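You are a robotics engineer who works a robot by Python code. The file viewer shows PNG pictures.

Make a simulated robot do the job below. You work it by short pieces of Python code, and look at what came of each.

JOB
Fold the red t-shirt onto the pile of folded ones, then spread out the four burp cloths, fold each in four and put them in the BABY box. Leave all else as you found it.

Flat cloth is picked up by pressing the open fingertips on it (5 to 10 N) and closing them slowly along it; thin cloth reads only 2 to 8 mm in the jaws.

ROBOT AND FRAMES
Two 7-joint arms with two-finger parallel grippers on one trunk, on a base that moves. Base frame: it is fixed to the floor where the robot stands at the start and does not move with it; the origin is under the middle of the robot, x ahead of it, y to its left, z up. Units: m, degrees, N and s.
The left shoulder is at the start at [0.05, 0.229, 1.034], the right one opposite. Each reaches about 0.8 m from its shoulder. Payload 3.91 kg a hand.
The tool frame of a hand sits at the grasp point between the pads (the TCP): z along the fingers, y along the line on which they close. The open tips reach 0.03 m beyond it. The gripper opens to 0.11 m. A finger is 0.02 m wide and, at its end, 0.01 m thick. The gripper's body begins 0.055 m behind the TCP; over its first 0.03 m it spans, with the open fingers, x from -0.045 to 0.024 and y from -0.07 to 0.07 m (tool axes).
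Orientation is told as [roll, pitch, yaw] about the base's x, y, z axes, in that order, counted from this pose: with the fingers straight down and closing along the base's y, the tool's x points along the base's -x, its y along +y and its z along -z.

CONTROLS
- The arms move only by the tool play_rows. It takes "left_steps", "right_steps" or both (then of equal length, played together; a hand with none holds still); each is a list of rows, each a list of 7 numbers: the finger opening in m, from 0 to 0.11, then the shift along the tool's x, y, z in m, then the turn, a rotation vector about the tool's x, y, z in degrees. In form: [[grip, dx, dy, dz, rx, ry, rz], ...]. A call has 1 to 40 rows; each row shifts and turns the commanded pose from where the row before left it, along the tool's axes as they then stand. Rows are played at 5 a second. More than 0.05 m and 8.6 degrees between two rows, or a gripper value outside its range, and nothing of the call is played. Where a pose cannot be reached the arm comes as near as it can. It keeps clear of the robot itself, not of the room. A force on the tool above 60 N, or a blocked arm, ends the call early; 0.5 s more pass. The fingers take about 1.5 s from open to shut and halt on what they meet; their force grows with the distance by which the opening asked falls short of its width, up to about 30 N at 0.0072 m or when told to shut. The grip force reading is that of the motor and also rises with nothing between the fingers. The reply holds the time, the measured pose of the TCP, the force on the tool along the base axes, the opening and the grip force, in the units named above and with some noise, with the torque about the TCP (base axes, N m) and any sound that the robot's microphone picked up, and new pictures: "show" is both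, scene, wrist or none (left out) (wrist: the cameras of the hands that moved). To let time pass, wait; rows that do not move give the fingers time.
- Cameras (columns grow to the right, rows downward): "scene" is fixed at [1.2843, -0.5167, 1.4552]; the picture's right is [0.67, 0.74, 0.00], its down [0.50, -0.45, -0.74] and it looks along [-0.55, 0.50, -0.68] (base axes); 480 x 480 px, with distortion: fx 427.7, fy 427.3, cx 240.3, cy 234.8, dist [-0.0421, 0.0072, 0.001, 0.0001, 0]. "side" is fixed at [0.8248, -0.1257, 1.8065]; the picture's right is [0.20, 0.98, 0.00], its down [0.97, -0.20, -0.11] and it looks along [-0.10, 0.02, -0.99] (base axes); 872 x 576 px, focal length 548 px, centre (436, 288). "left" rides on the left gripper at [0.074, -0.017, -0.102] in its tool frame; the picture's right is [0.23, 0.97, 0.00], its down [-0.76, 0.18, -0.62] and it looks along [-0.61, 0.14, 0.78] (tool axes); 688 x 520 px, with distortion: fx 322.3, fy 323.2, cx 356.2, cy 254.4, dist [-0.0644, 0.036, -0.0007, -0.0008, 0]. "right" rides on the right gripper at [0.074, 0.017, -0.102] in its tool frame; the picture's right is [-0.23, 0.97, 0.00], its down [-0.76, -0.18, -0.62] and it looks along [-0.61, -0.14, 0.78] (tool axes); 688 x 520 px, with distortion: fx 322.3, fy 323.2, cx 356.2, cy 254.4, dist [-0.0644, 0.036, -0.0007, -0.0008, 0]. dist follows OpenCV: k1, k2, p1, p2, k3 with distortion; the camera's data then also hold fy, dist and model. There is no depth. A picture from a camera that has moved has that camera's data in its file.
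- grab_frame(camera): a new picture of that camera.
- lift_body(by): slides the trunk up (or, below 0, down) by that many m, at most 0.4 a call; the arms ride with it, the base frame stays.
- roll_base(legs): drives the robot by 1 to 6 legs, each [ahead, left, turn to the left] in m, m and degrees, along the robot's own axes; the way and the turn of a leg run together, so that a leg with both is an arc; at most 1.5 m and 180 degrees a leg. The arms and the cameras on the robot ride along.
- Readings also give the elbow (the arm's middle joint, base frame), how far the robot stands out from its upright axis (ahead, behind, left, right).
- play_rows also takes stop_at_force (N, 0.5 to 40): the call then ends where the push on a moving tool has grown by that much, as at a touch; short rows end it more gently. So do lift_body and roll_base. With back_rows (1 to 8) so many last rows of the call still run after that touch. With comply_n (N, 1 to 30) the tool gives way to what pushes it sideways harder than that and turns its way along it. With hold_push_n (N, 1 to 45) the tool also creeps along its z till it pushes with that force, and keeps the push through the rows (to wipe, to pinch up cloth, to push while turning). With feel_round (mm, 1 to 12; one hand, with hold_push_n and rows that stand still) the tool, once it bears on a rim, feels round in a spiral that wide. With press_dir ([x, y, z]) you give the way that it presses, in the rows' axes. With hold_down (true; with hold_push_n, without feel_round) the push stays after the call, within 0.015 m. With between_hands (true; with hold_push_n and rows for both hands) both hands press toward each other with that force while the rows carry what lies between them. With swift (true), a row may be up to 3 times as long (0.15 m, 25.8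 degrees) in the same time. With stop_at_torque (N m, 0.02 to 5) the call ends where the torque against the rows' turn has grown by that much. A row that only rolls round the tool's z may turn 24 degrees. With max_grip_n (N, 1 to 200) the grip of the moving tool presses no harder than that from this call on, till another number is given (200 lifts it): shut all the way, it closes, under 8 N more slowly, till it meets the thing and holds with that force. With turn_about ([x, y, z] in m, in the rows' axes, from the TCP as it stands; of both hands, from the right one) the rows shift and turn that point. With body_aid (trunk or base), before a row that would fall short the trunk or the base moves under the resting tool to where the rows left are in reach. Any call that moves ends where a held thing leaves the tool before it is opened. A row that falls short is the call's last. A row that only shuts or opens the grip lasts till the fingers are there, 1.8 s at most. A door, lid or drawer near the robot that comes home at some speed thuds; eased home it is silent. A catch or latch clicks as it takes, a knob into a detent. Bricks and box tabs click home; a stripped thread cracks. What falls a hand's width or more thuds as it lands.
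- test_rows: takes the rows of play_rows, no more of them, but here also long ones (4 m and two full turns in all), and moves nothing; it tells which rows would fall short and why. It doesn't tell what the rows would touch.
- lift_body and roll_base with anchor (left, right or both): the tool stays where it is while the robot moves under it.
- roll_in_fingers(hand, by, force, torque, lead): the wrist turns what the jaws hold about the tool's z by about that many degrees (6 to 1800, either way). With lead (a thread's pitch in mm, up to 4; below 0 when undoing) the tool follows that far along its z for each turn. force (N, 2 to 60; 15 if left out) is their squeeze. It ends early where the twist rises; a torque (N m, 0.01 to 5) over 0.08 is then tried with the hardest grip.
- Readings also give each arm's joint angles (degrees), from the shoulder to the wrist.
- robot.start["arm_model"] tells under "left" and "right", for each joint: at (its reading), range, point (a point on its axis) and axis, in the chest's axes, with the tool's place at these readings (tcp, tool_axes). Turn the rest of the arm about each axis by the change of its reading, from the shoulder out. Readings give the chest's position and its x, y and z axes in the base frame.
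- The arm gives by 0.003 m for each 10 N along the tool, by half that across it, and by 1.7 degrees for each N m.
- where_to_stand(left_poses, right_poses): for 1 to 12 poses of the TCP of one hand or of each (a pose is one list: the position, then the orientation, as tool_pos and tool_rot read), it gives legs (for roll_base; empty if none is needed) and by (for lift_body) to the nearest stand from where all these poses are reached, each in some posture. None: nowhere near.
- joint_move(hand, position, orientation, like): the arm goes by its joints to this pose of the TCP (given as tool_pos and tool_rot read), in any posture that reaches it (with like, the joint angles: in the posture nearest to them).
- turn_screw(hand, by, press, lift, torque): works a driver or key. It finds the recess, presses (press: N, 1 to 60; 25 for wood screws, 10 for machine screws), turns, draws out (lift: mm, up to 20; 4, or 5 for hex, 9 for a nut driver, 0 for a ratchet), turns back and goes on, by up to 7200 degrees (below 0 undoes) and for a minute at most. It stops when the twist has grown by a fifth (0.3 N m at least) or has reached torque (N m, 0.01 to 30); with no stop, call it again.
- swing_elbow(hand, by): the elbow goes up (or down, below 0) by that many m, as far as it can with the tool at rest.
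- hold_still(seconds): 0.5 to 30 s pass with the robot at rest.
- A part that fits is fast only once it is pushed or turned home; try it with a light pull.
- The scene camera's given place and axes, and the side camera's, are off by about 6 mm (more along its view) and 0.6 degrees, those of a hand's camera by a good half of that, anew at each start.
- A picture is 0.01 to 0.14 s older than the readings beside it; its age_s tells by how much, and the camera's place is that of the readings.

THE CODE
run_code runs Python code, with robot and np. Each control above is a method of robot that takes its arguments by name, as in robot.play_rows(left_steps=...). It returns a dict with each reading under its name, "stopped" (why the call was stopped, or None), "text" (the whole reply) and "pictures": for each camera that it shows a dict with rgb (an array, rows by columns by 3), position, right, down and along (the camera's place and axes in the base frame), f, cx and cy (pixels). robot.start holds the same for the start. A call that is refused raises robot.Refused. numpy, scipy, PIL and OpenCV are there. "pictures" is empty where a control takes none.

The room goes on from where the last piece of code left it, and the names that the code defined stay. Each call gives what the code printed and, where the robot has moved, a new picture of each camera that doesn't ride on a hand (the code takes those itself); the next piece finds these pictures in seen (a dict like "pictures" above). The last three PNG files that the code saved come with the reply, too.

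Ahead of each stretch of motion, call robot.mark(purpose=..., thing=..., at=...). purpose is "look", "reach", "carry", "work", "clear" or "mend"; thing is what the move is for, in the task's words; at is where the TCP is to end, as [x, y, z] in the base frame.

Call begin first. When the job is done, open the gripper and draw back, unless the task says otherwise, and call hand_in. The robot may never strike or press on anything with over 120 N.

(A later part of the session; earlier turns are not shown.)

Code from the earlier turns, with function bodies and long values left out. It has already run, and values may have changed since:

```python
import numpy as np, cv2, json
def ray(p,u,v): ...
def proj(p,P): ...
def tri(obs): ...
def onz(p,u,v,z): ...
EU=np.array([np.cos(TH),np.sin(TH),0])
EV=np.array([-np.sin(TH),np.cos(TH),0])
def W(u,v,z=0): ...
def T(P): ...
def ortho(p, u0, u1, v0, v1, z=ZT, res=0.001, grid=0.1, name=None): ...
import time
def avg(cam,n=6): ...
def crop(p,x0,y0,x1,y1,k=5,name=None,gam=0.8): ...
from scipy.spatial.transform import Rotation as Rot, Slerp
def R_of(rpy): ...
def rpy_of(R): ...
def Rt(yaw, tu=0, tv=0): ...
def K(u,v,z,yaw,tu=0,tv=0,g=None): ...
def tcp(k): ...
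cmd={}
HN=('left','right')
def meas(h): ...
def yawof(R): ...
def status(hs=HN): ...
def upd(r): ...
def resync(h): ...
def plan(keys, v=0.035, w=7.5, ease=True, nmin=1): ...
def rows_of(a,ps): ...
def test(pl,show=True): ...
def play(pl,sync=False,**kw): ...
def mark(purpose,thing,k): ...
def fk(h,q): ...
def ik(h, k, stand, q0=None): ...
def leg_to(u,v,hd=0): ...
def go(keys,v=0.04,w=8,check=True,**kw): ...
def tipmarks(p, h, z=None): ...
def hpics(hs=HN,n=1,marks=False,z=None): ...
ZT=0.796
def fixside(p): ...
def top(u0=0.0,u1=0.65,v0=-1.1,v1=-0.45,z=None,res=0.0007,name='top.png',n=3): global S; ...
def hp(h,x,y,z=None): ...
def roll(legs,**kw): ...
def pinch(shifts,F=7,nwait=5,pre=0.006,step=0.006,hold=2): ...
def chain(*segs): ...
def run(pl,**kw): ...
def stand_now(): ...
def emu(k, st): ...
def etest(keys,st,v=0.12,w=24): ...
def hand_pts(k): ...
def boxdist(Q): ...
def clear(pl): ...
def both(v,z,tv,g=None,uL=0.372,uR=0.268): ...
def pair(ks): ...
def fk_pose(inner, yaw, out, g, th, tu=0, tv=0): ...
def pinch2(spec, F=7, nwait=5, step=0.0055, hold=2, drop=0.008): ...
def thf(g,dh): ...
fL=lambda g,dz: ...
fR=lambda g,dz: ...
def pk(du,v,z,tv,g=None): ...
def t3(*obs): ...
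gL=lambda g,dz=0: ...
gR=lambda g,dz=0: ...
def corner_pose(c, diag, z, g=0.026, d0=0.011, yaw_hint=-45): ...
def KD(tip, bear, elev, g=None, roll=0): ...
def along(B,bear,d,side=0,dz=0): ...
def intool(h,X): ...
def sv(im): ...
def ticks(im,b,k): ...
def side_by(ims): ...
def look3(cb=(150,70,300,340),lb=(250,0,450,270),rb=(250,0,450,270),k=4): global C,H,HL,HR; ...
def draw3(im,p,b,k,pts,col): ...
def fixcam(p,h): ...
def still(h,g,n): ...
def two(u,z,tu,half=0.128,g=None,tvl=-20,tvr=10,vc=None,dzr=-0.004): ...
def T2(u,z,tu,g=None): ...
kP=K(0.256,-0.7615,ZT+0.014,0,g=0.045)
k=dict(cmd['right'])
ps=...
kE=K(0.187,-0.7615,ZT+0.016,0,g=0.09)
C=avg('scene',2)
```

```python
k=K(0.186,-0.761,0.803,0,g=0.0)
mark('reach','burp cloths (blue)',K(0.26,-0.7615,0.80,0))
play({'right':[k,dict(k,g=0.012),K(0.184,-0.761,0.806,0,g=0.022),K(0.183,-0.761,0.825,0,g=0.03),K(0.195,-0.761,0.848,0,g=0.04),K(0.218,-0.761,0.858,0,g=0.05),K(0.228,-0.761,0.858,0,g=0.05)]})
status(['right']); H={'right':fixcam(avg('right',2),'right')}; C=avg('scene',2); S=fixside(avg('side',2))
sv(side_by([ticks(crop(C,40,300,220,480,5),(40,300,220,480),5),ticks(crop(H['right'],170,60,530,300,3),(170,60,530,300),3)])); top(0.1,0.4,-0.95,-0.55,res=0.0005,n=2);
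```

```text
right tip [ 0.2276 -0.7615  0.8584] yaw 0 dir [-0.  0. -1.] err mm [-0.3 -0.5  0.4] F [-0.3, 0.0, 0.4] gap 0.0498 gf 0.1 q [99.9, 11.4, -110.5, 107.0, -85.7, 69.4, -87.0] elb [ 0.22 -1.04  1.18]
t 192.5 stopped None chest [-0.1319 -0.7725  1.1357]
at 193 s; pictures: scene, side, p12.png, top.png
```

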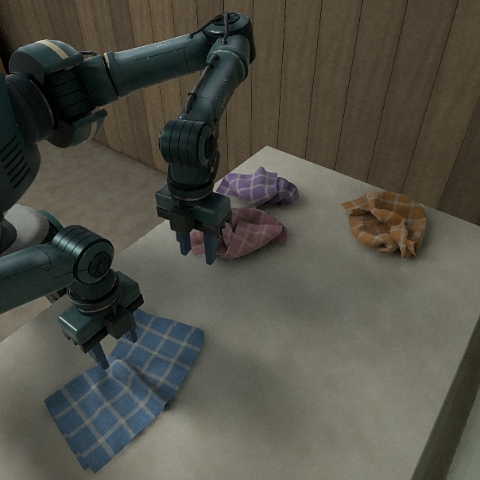

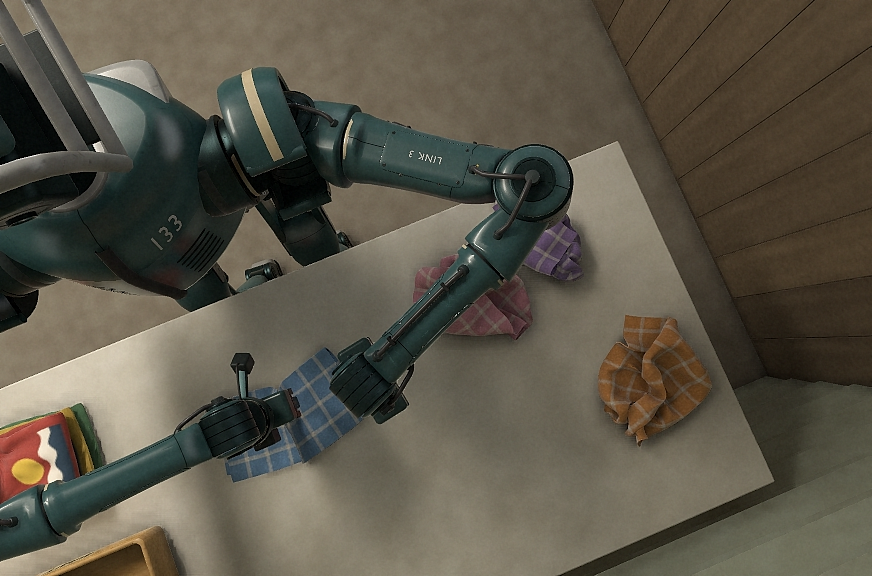

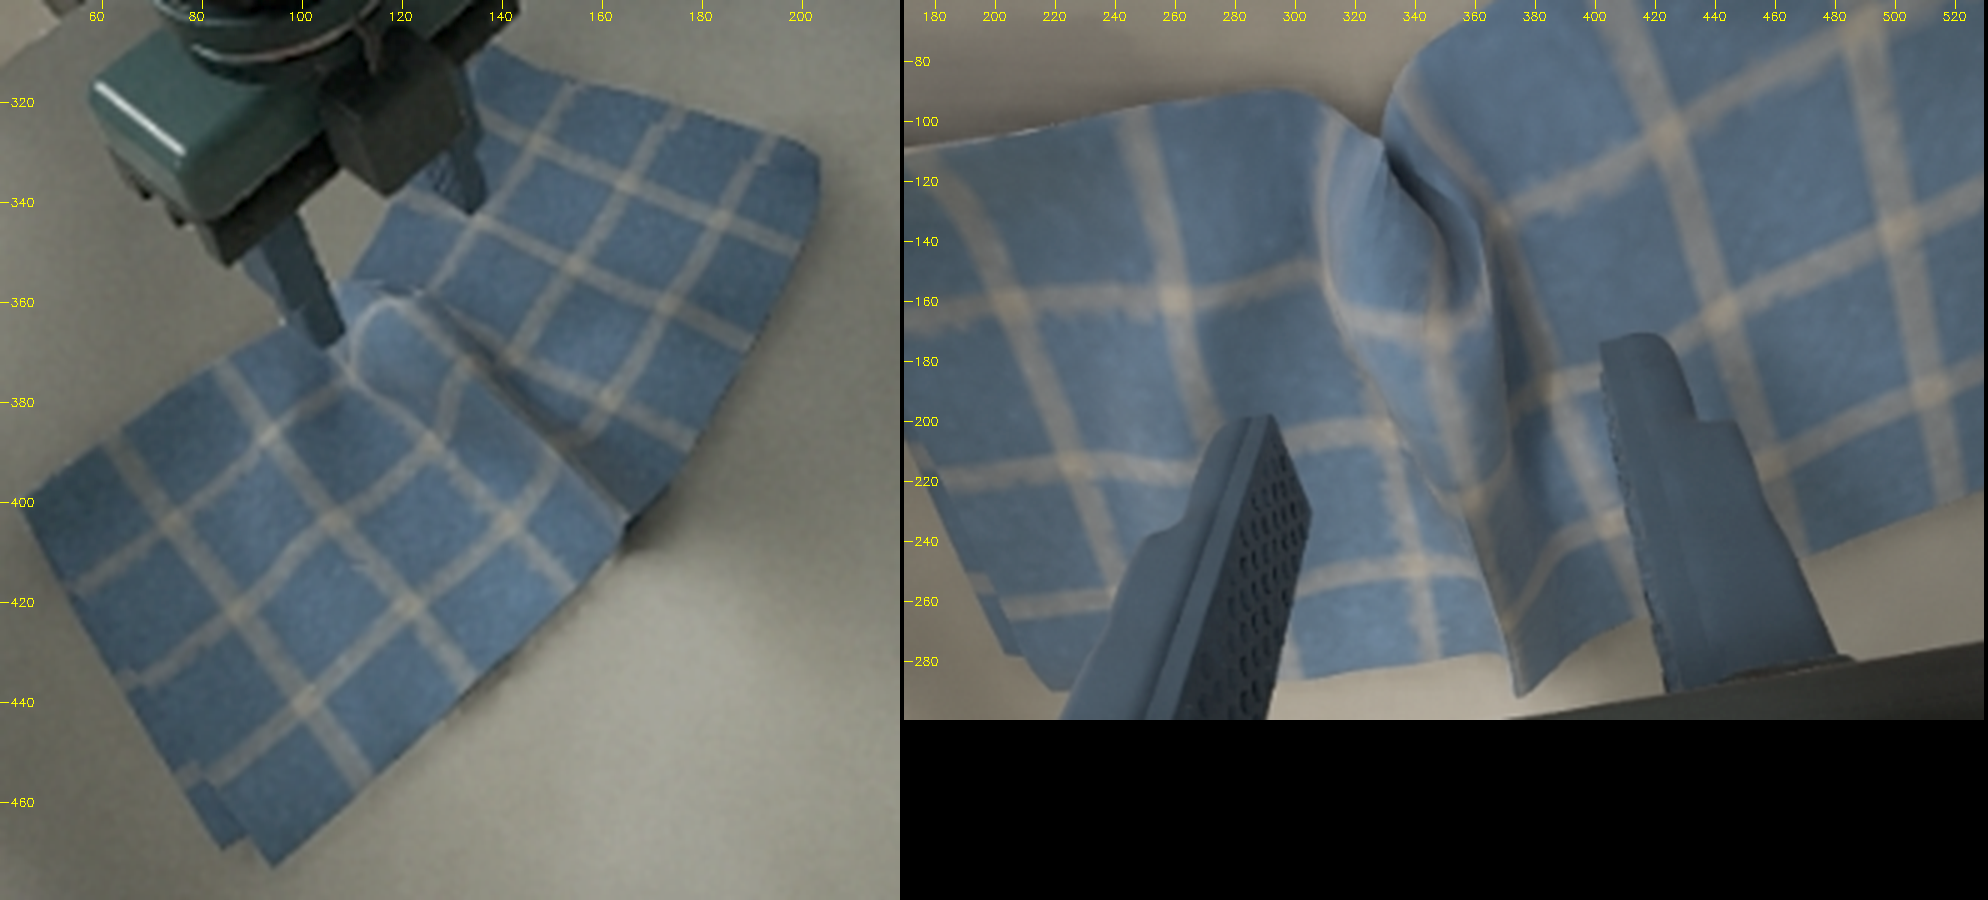

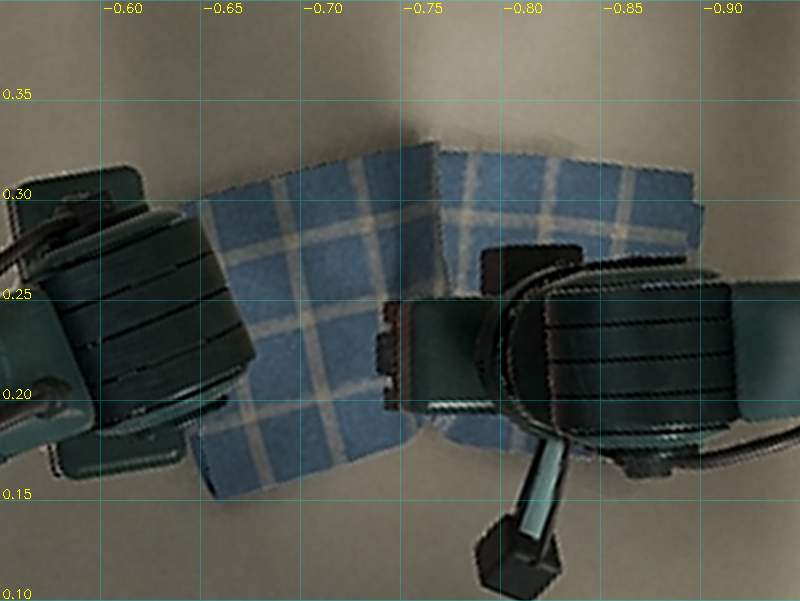

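```python
print(t3((H['right'],347,172),(C,133,371)),t3((H['right'],358,226),(C,151,389)))
kP=K(0.254,-0.763,0.8025,0,g=0.045)
go({'right':[K(0.251,-0.763,0.84,0,g=0.047),kP]},v=0.018); status(['right'])
mark('work','burp cloths (blue)',K(0.27,-0.77,0.97,0))
play({'right':[dict(kP,g=g) for g in (0.036,0.027,0.018,0.009,0,0,0)]}); status(['right'])
H=hpics(['right']); a=H['right']['rgb'][:330,100:600]
go({'right':[K(0.254,-0.763,0.86,0),K(0.262,-0.768,0.965,0)]},v=0.022); status(['right'])
H=hpics(); C=avg('scene',1); sv(side_by([crop(C,20,250,250,480,3),a]))
```

```text
(array([ 0.2371, -0.7581,  0.8018]), np.float64(0.0067)) (array([ 0.282 , -0.7611,  0.7955]), np.float64(0.0068))
right tip [ 0.2536 -0.7636  0.8028] yaw 0 dir [-0.  0. -1.] err mm [-0.3 -0.7  0.3] F [-0.3, 0.2, 0.5] gap 0.0437 gf 0.0 q [93.4, 9.9, -114.6, 99.1, -90.4, 65.7, -91.4] elb [ 0.23 -1.04  1.15]
t 194.2 stopped None chest [-0.1319 -0.7725  1.1357]
right tip [ 0.2536 -0.7634  0.8029] yaw 0 dir [-0.  0. -1.] err mm [-0.3 -0.5  0.4] F [0.0, 0.0, 2.7] gap 0.0087 gf 21.6 q [93.4, 9.9, -114.5, 99.1, -90.4, 65.7, -91.4] elb [ 0.23 -1.04  1.15]
t 197.0 stopped None chest [-0.1319 -0.7726  1.1357]
right tip [ 0.2614 -0.7687  0.9649] yaw -0 dir [-0.    0.01 -1.  ] err mm [-0.5 -0.8 -0.1] F [-0.3, 0.0, -0.1] gap 0.0084 gf 20.3 q [109.3, 14.8, -102.2, 101.5, -72.8, 79.4, -96.8] elb [ 0.21 -1.06  1.23]
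t 199.3 stopped None chest [-0.1318 -0.7727  1.1364]
at 200 s; pictures: scene, side, hands.png, p13.png
```

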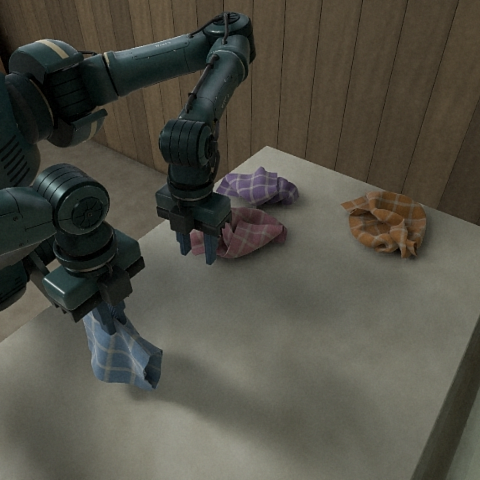

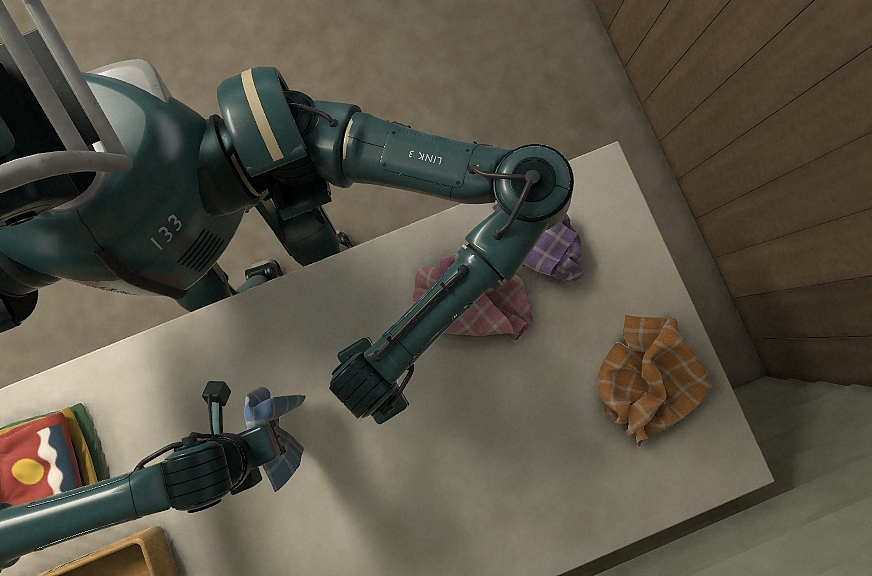

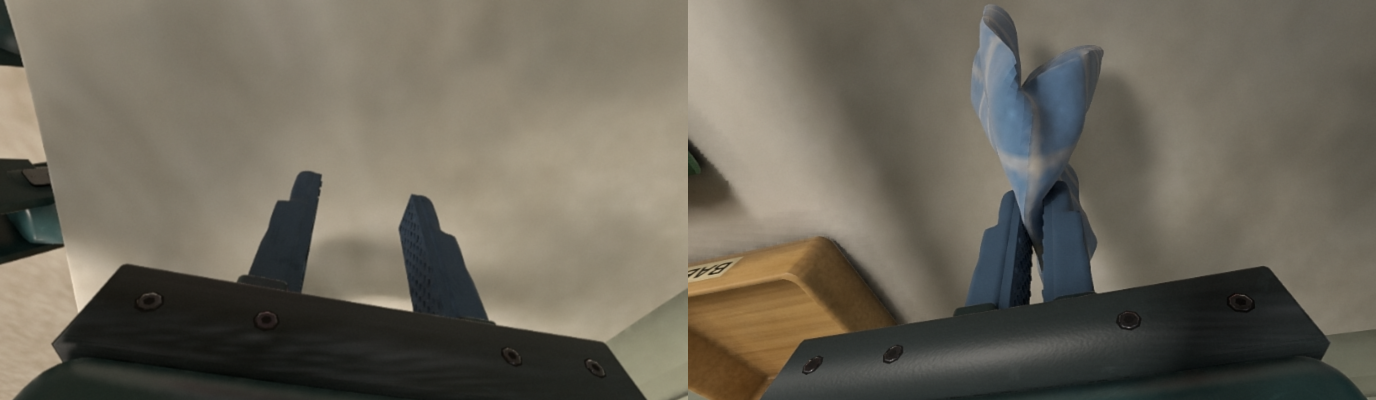

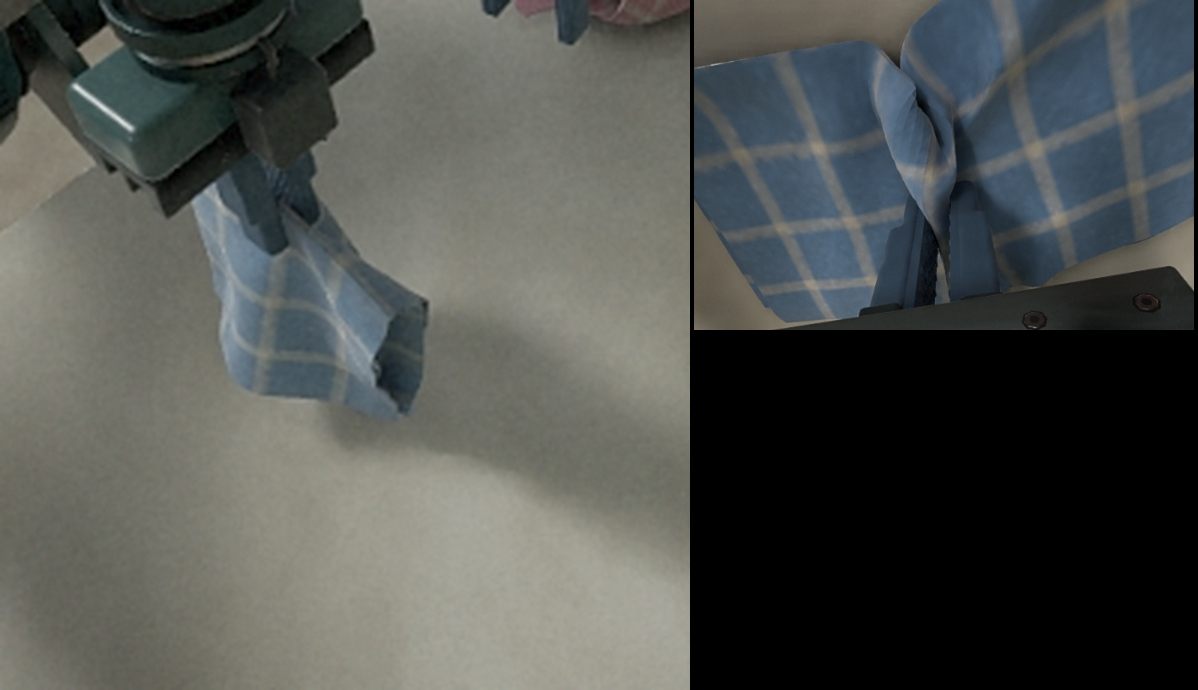

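```python
ub=0.445
ks=[K(0.33,-0.88,1.01,0,2,3),K(0.425,-1.04,1.02,0,4,8),K(ub,-1.112,0.99,0,5,12),K(ub,-1.135,0.937,0,5,15),K(ub,-1.18,0.895,0,5,15),K(ub,-1.222,0.853,0,5,14),K(ub,-1.25,0.826,0,5,13)]
pl=chain(({'right':ks[:3]},0.035,6,True),({'right':ks[3:]},0.018,6,True)); print(clear(pl)); test(pl)
n1=len(plan({'right':ks[:3]},0.035,6)['right'])
mark('carry','burp cloths (blue)',ks[-1]); run({'right':pl['right'][:n1]}); status(['right']); H=hpics(['right'])
```

```text
{'right': (np.float64(0.032), np.float64(0.095))}
TEST right hand would fall short: row 19, 20, 21, 22, 23, 24, 25, 26 (row 19: joint 7 at its end (1 is at the shoulder); short by 0.004 m and 0.0 degrees; another posture of the arm reaches the last pose; with body_aid the robot looks for a place from which the rows are in reach)
right tip [ 0.4434 -1.1133  0.9901] yaw -1 dir [ 0.09  0.21 -0.97] err mm [-1.3 -1.6  0.1] F [0.0, -0.4, 0.2] gap 0.0084 gf 20.2 q [103.6, 49.1, -100.6, 65.6, -71.5, 85.2, -164.0] elb [ 0.13 -1.22  1.18]
t 204.0 stopped None chest [-0.1317 -0.7727  1.1359]
at 204 s; pictures: scene, side, hands.png
```

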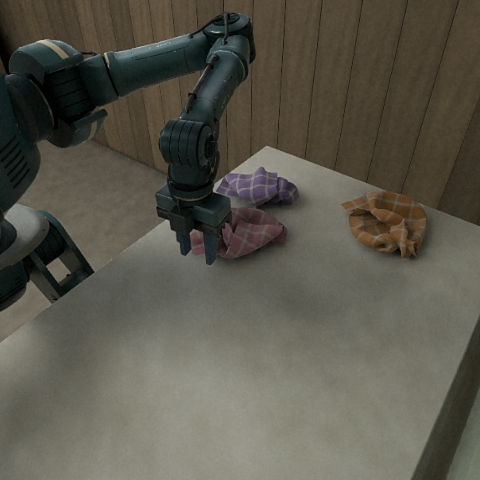

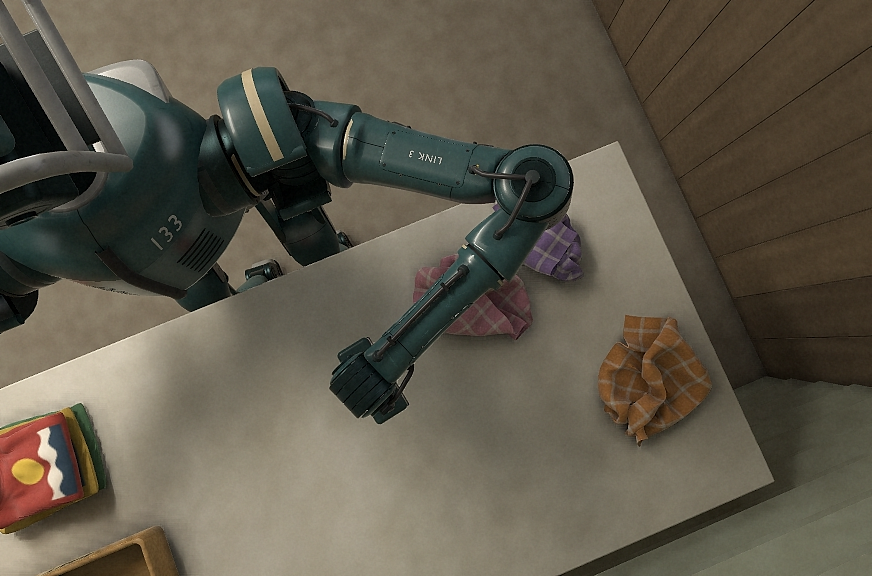

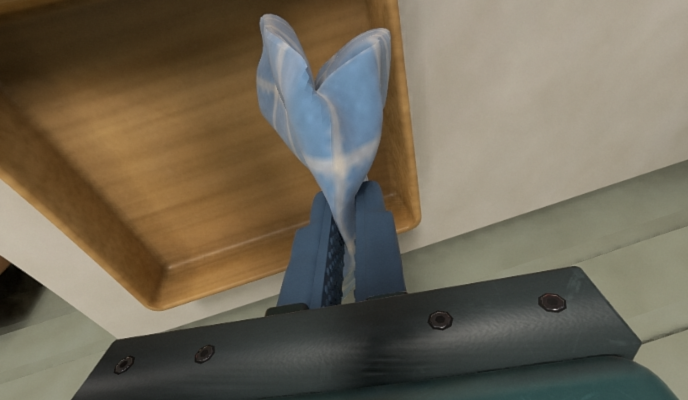

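```python
HR=fixcam(H['right'],'right')
for z in (0.80,0.805): print([np.round(T(onz(HR,x,y,z)),3) for x,y in ((167,267),(393,192))])
print([np.round(T(onz(HR,x,y,0.858)),3) for x,y in ((150,310),(421,229))])
ub=0.452
ks=[K(0.45,-1.17,1.005,-60,5,6),K(ub,-1.225,1.0,-125,5,-5),K(ub,-1.262,0.985,-180,3,-14)]
pl=plan({'right':ks},0.03,8); print(len(pl['right'])); run(pl); time.sleep(1.0); status(['right']); H=hpics(['right'])
```

```text
[array([ 0.572, -1.327,  0.8  ]), array([ 0.571, -1.047,  0.8  ])]
[array([ 0.568, -1.324,  0.805]), array([ 0.568, -1.048,  0.805])]
[array([ 0.577, -1.337,  0.858]), array([ 0.588, -1.036,  0.858])]
24
right tip [ 0.4502 -1.263   0.9853] yaw -180 dir [ 0.05 -0.24 -0.97] err mm [-1.6 -1.3  0.3] F [-0.6, 0.1, -0.6] gap 0.0034 gf 5.2 q [109.4, 45.5, -117.2, 52.7, -85.6, 86.0, 4.6] elb [ 0.14 -1.21  1.2 ]
t 212.1 stopped None chest [-0.1317 -0.7727  1.1347]
at 212 s; pictures: scene, side, hands.png
```

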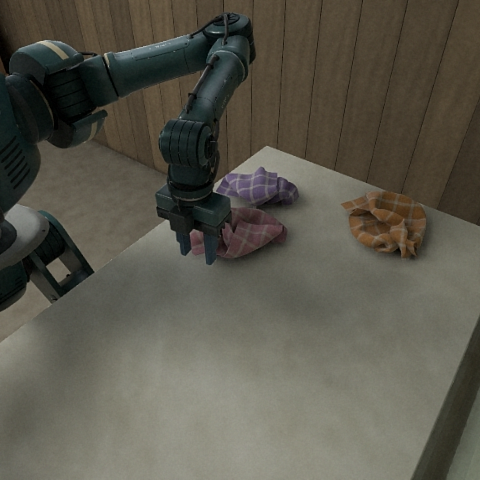

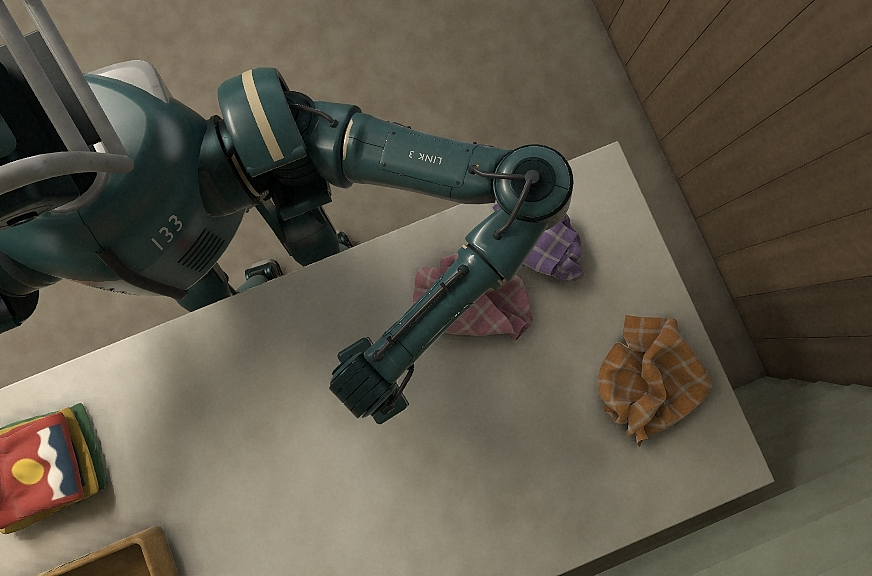

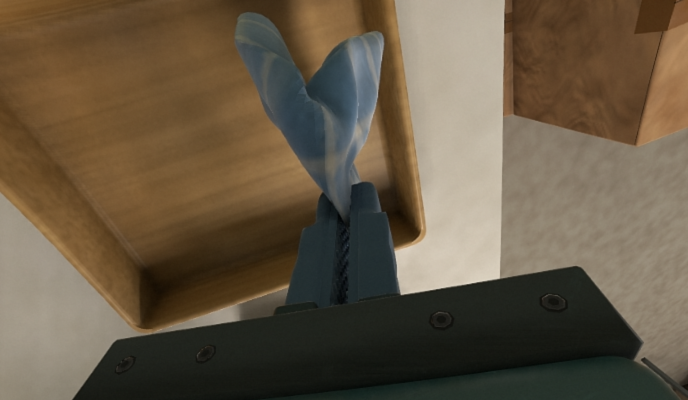

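```python
ks=[K(ub,-1.255,0.945,-180,3,-17),K(ub,-1.225,0.915,-180,3,-20),K(ub,-1.18,0.868,-180,2,-20),K(ub,-1.135,0.822,-180,1,-20)]
pl=plan({'right':ks},0.018,6); print(clear(pl)); run(pl); status(['right']); H=hpics(['right'],n=2)
```

```text
{'right': (np.float64(0.018), np.float64(0.081))}
right tip [ 0.451  -1.1363  0.823 ] yaw -180 dir [ 0.02 -0.34 -0.94] err mm [-0.7 -1.5  1. ] F [-0.4, 0.0, 0.3] gap 0.0038 gf 5.8 q [94.2, 33.5, -121.5, 62.6, -91.7, 74.5, 31.0] elb [ 0.19 -1.16  1.14]
t 215.8 stopped None chest [-0.1318 -0.7726  1.1357]
at 216 s; pictures: scene, side, hands.png
```

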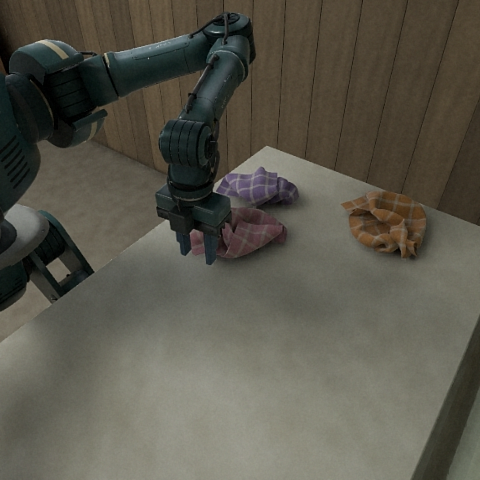

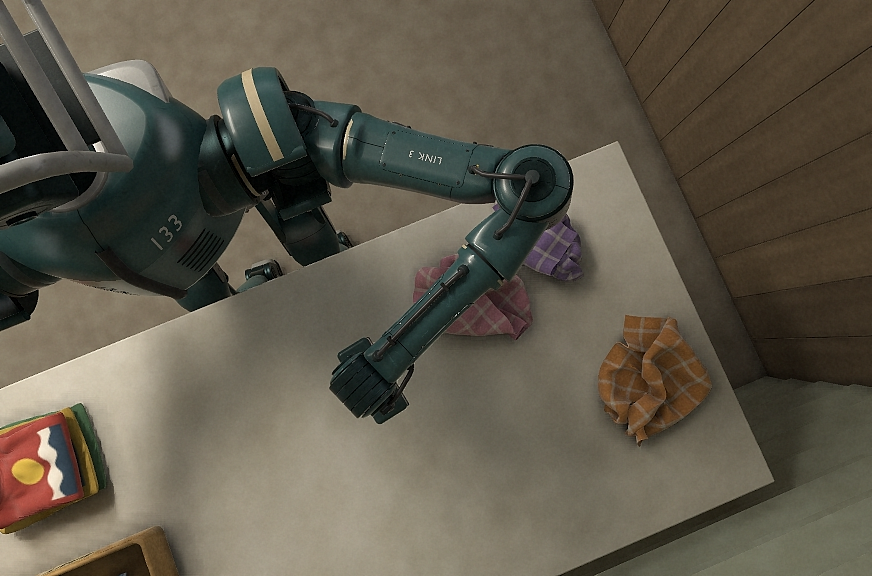

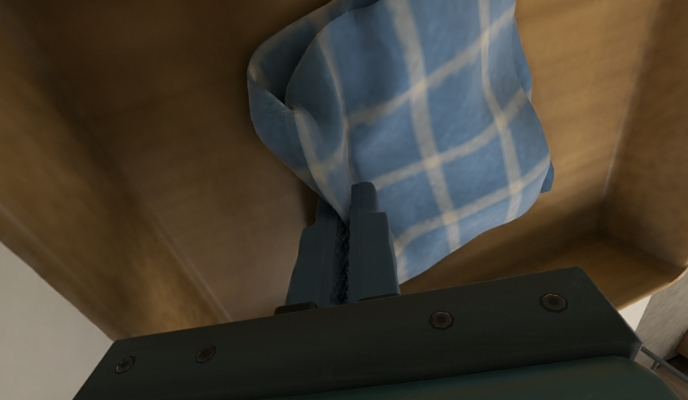

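```python
ks=[K(ub,-1.123,0.821,-180,1,-19,g=0.028),K(ub,-1.102,0.832,-180,1,-14,g=0.03),K(ub-0.005,-1.10,0.89,-180,3,-8,g=0.05),K(0.43,-1.12,0.99,-175,5,-5,g=0.07)]
pl=chain(({'right':ks[:1]},0.004,3,False),({'right':ks[1:]},0.025,6,True)); print(clear(pl))
mark('clear','burp cloths (blue)',ks[-1]); run(pl); status(['right']); HR=fixcam(avg('right',3),'right')
sv(side_by([crop(HR,200,0,640,300,2,gam=.7),ortho(HR,0.32,0.60,-1.35,-1.03,z=0.812,res=0.0004,grid=0.05)]))
```

```text
{'right': (np.float64(0.016), np.float64(0.081))}
right tip [ 0.4291 -1.121   0.9908] yaw -175 dir [ 0.08 -0.09 -0.99] err mm [-0.7 -1.1  0.8] F [-0.2, 0.2, -0.3] gap 0.0684 gf 0.2 q [111.8, 46.4, -112.1, 75.2, -81.1, 86.2, 21.2] elb [ 0.13 -1.21  1.21]
t 218.7 stopped None chest [-0.1318 -0.7726  1.136 ]
at 219 s; pictures: scene, side, p14.png
```

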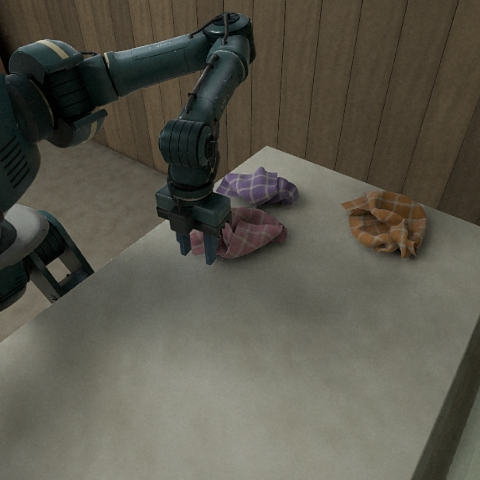

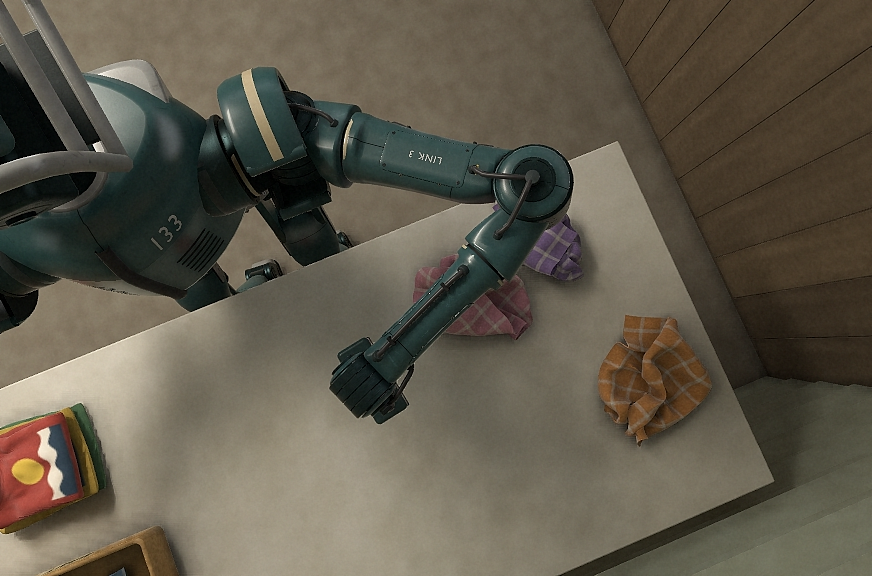

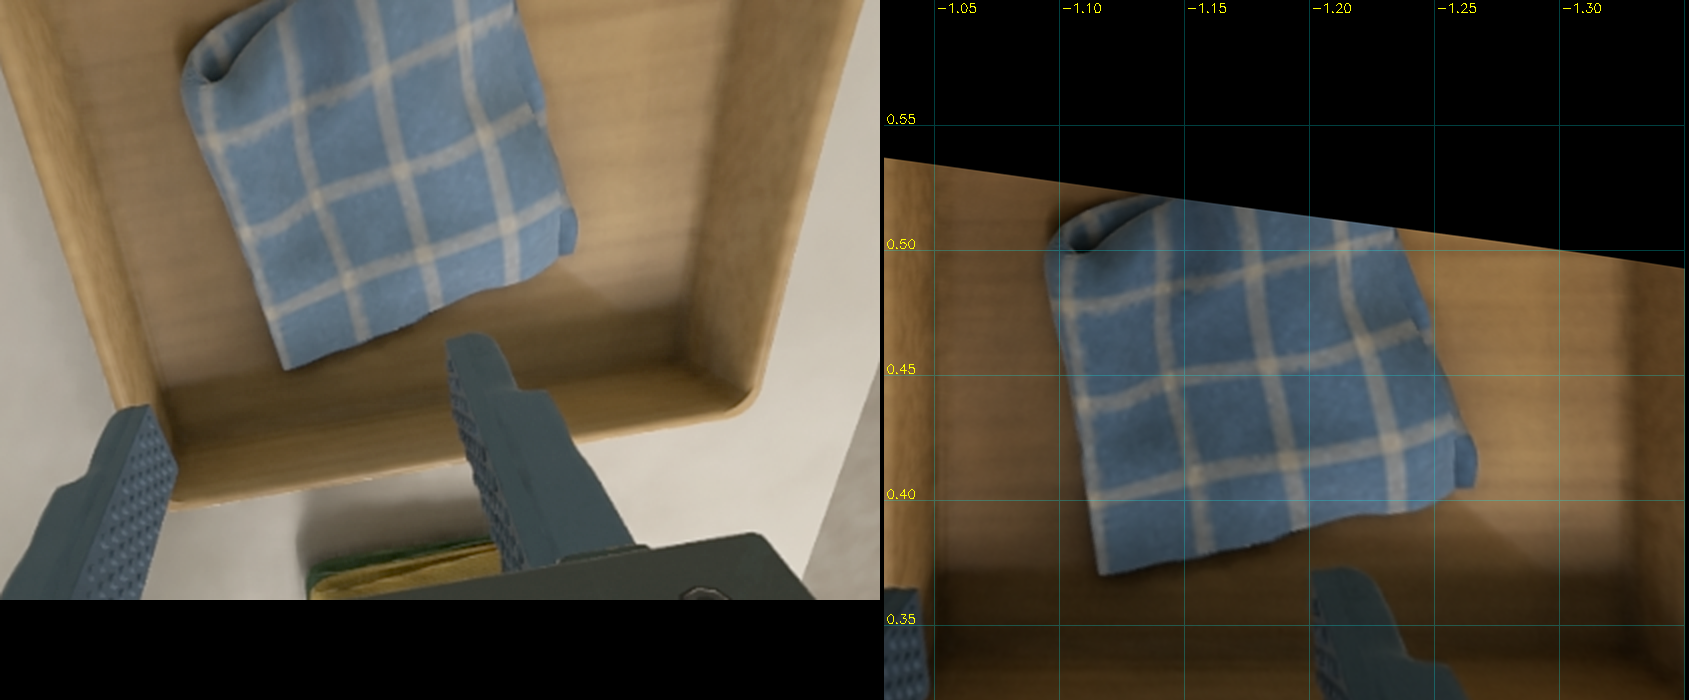

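```python
cP=(0.1358,-0.4765); dP=(-0.33,0.94)
kA,sg,yw=corner_pose(cP,dP,ZT+0.028,g=0.04,d0=-0.003,yaw_hint=0); print(sg,yw)
up=dict(kA); up['tip']=kA['tip']+np.array([0,0,0.05])+0.01*EU-0.01*EV
mark('reach','burp cloths (pink)',kA)
go({'left':[up,kA],'right':[K(0.44,-1.10,0.995,-105,5,-8,g=0.05),K(0.44,-1.09,0.995,-90,5,-10,g=0.04)]},v=0.04); status()
H={h:fixcam(avg(h,3),h) for h in HN}; HR=H['right']; HL=H['left']
sv(side_by([crop(HR,150,0,560,300,2,gam=.7),ortho(HR,0.32,0.60,-1.35,-1.03,z=0.812,res=0.0004,grid=0.05)]))
q=dict(HL); q['rgb']=tipmarks(HL,'left',ZT+0.001); sv(ticks(crop(q,220,30,520,280,4,gam=.8),(220,30,520,280),4))
```

```text
1 19.344329272121154
left tip [ 0.1293 -0.4591  0.8229] yaw 19 dir [-0.  0. -1.] err mm [-1.1  1.2 -1.1] F [0.3, -0.2, 0.0] gap 0.0399 gf 0.0 q [96.3, 87.6, -120.3, 140.2, 71.3, -74.9, 74.2] elb [-0.05 -0.23  1.13]
right tip [ 0.4392 -1.0909  0.9959] yaw -90 dir [ 0.09 -0.18 -0.98] err mm [-0.6 -1.   0.9] F [-0.1, -0.2, -0.1] gap 0.0414 gf 0.2 q [110.8, 40.6, -110.4, 74.6, -84.6, 88.9, -58.8] elb [ 0.15 -1.19  1.22]
t 222.4 stopped None chest [-0.1316 -0.7727  1.1348]
at 222 s; pictures: scene, side, p15.png, p16.png
```

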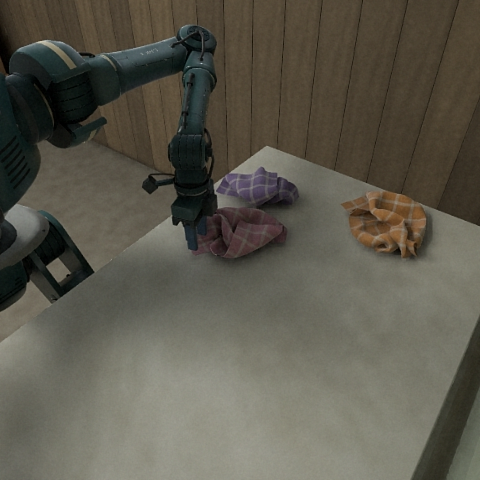

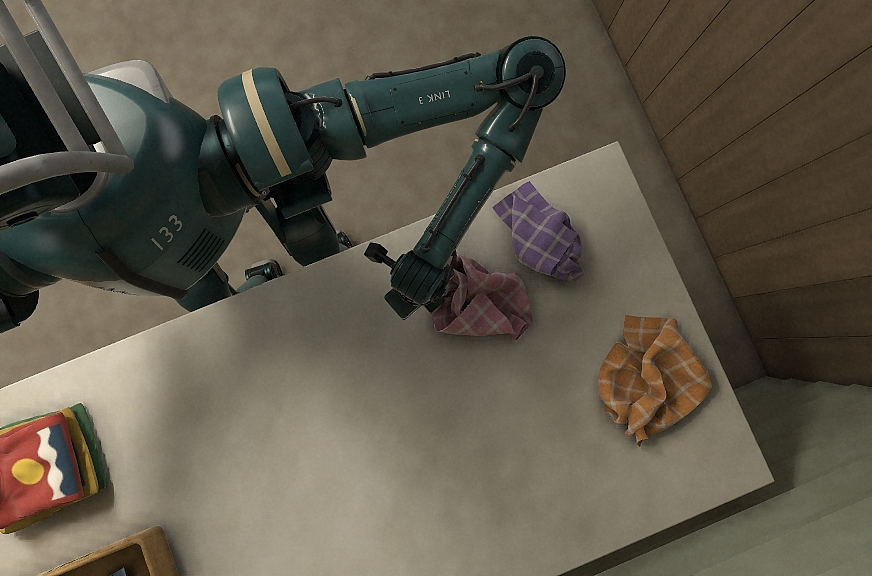

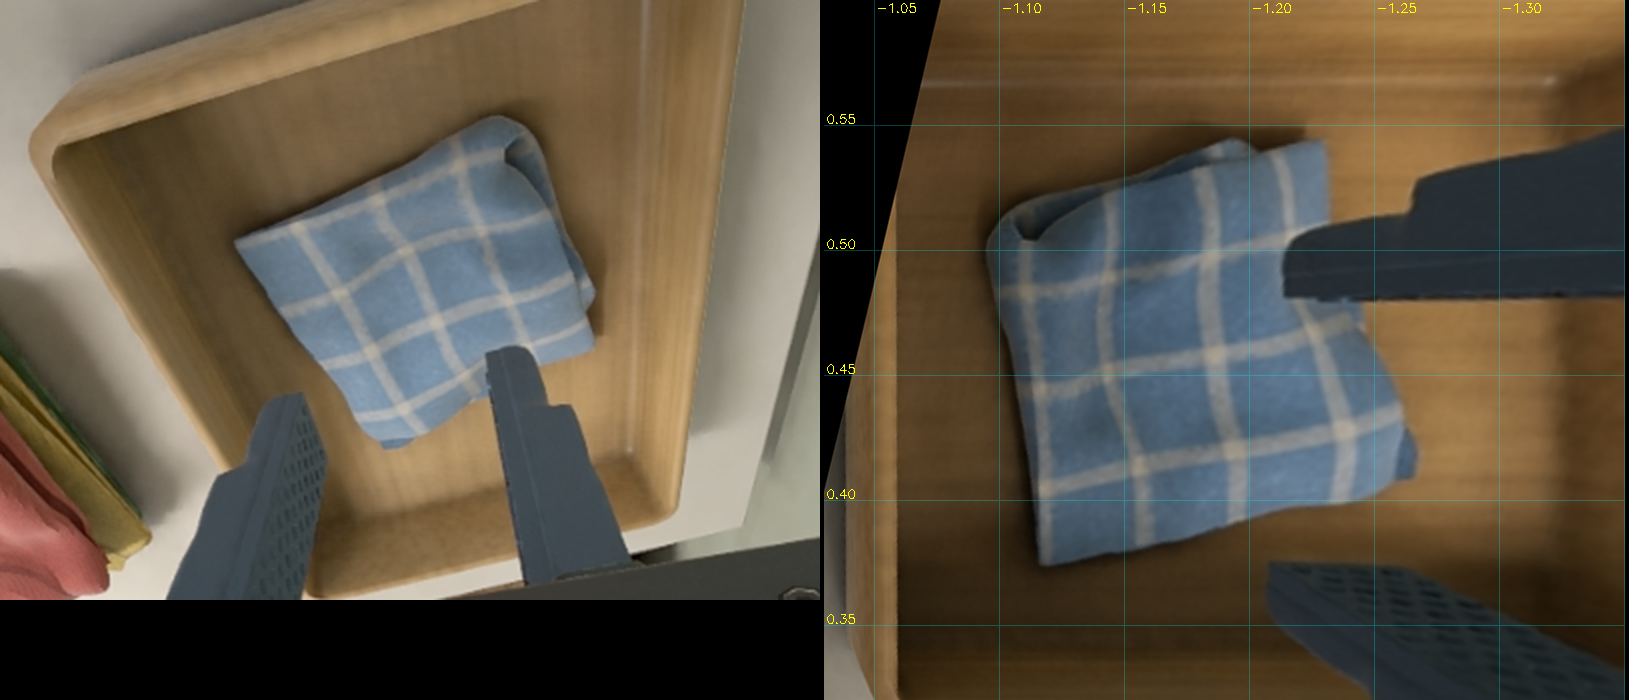

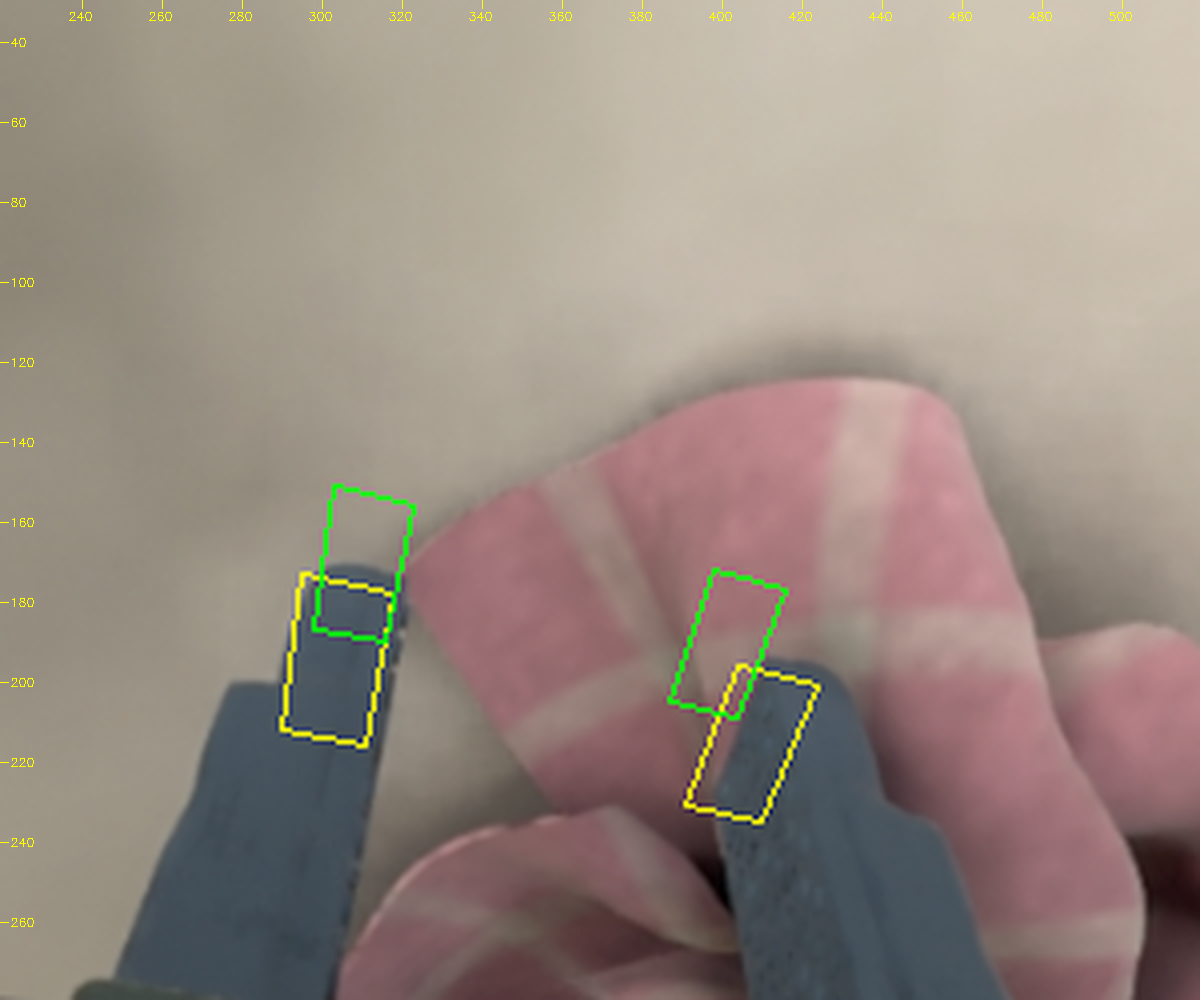

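```python
def fixcam(p,h):
    p=dict(p); dx,tx={'right':(1.5,0.003),'left':(-1.0,-0.0015)}[h]
    Rm=Rot.from_rotvec(np.array(p['down'])*dx/p['f']).as_matrix()
    for k in ('right','down','along'): p[k]=Rm@np.array(p[k])
    p['position']=np.array(p['position'])+tx*p['right']
    return p
kA,sg,yw=corner_pose(cP,dP,ZT+0.008,g=0.04,d0=-0.001,yaw_hint=0)
mark('work','burp cloths (pink)',kA)
go({'left':[kA]},v=0.012); pinch({'left':0},F=8,pre=0.003,nwait=3,step=0.005); status(['left']); HL=avg('left',1); sv(crop(HL,250,80,500,280,3))
```

```text
left tip [ 0.1294 -0.4575  0.8006] yaw 19 dir [ 0.    0.01 -1.  ] err mm [-0.  -0.   1.7] F [-0.3, 0.0, 5.7] gap 0.0023 gf 30.2 q [92.5, 85.8, -121.8, 138.2, 67.2, -71.2, 75.4] elb [-0.04 -0.24  1.13]
t 227.6 stopped None chest [-0.1319 -0.7728  1.1347]
at 228 s; pictures: scene, side, p17.png
```

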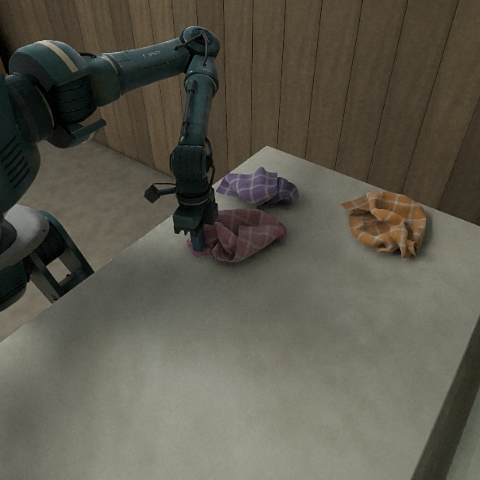

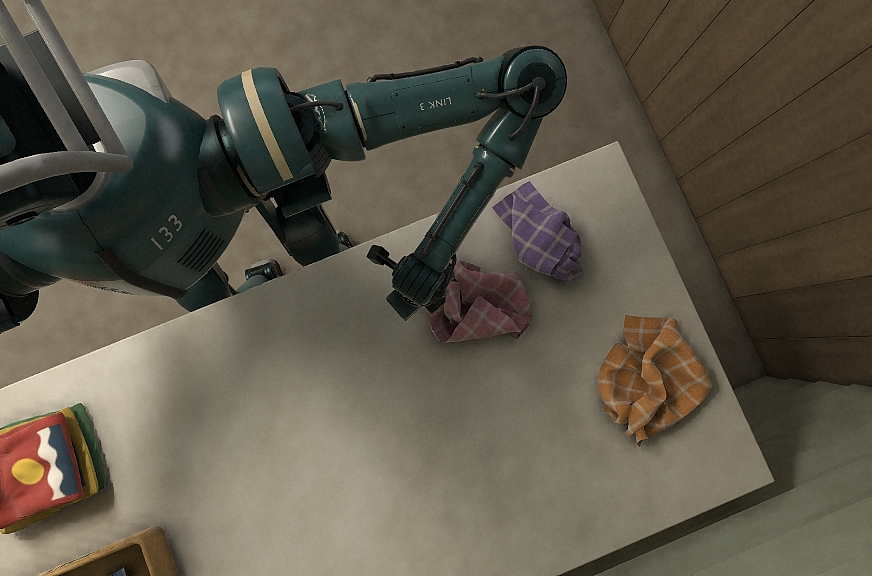

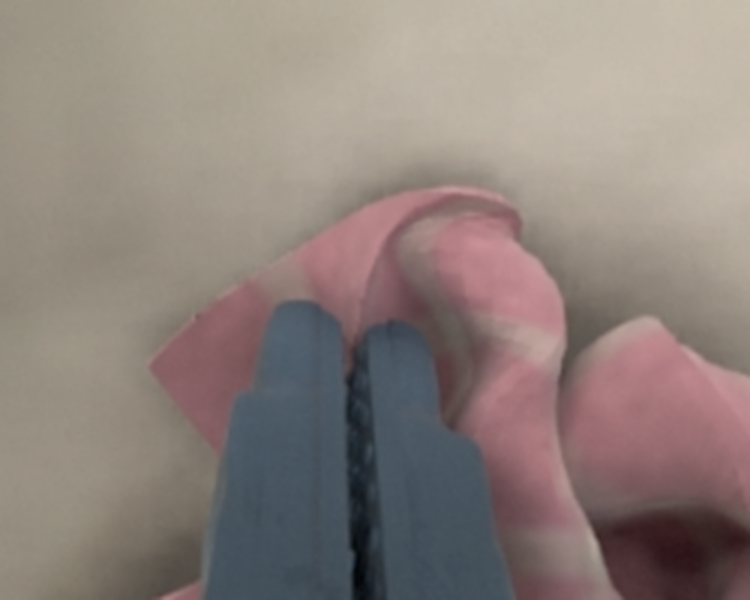

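```python
status()
im=top(-0.05,0.7,-1.0,0.05,ZT+0.01,0.001,4) if False else None
p=robot.grab_frame(camera='scene'); 
from PIL import Image
Image.fromarray(p['pictures']['scene']['rgb']).resize((960,960),Image.LANCZOS).save('s.png')
p=robot.grab_frame(camera='side'); 
Image.fromarray(p['pictures']['side']['rgb']).resize((1744,1152),Image.LANCZOS).save('sd.png')
p=robot.grab_frame(camera='left'); 
Image.fromarray(p['pictures']['left']['rgb']).resize((1376,1040),Image.LANCZOS).save('l.png')
```

```text
left tip [ 0.1294 -0.4575  0.8006] yaw 19 dir [ 0.    0.01 -1.  ] err mm [-0.  -0.   1.7] F [-0.3, 0.0, 5.7] gap 0.0023 gf 30.2 q [92.5, 85.8, -121.8, 138.2, 67.2, -71.2, 75.4] elb [-0.04 -0.24  1.13]
right tip [ 0.4391 -1.0911  0.9958] yaw -91 dir [ 0.09 -0.18 -0.98] err mm [-0.7 -1.3  0.8] F [-0.4, -0.2, -0.3] gap 0.0414 gf 0.0 q [110.8, 40.6, -110.4, 74.5, -84.6, 88.9, -58.8] elb [ 0.15 -1.19  1.22]
t 227.6 stopped None chest [-0.1319 -0.7728  1.1347]
at 228 s; pictures: s.png, sd.png, l.png
```

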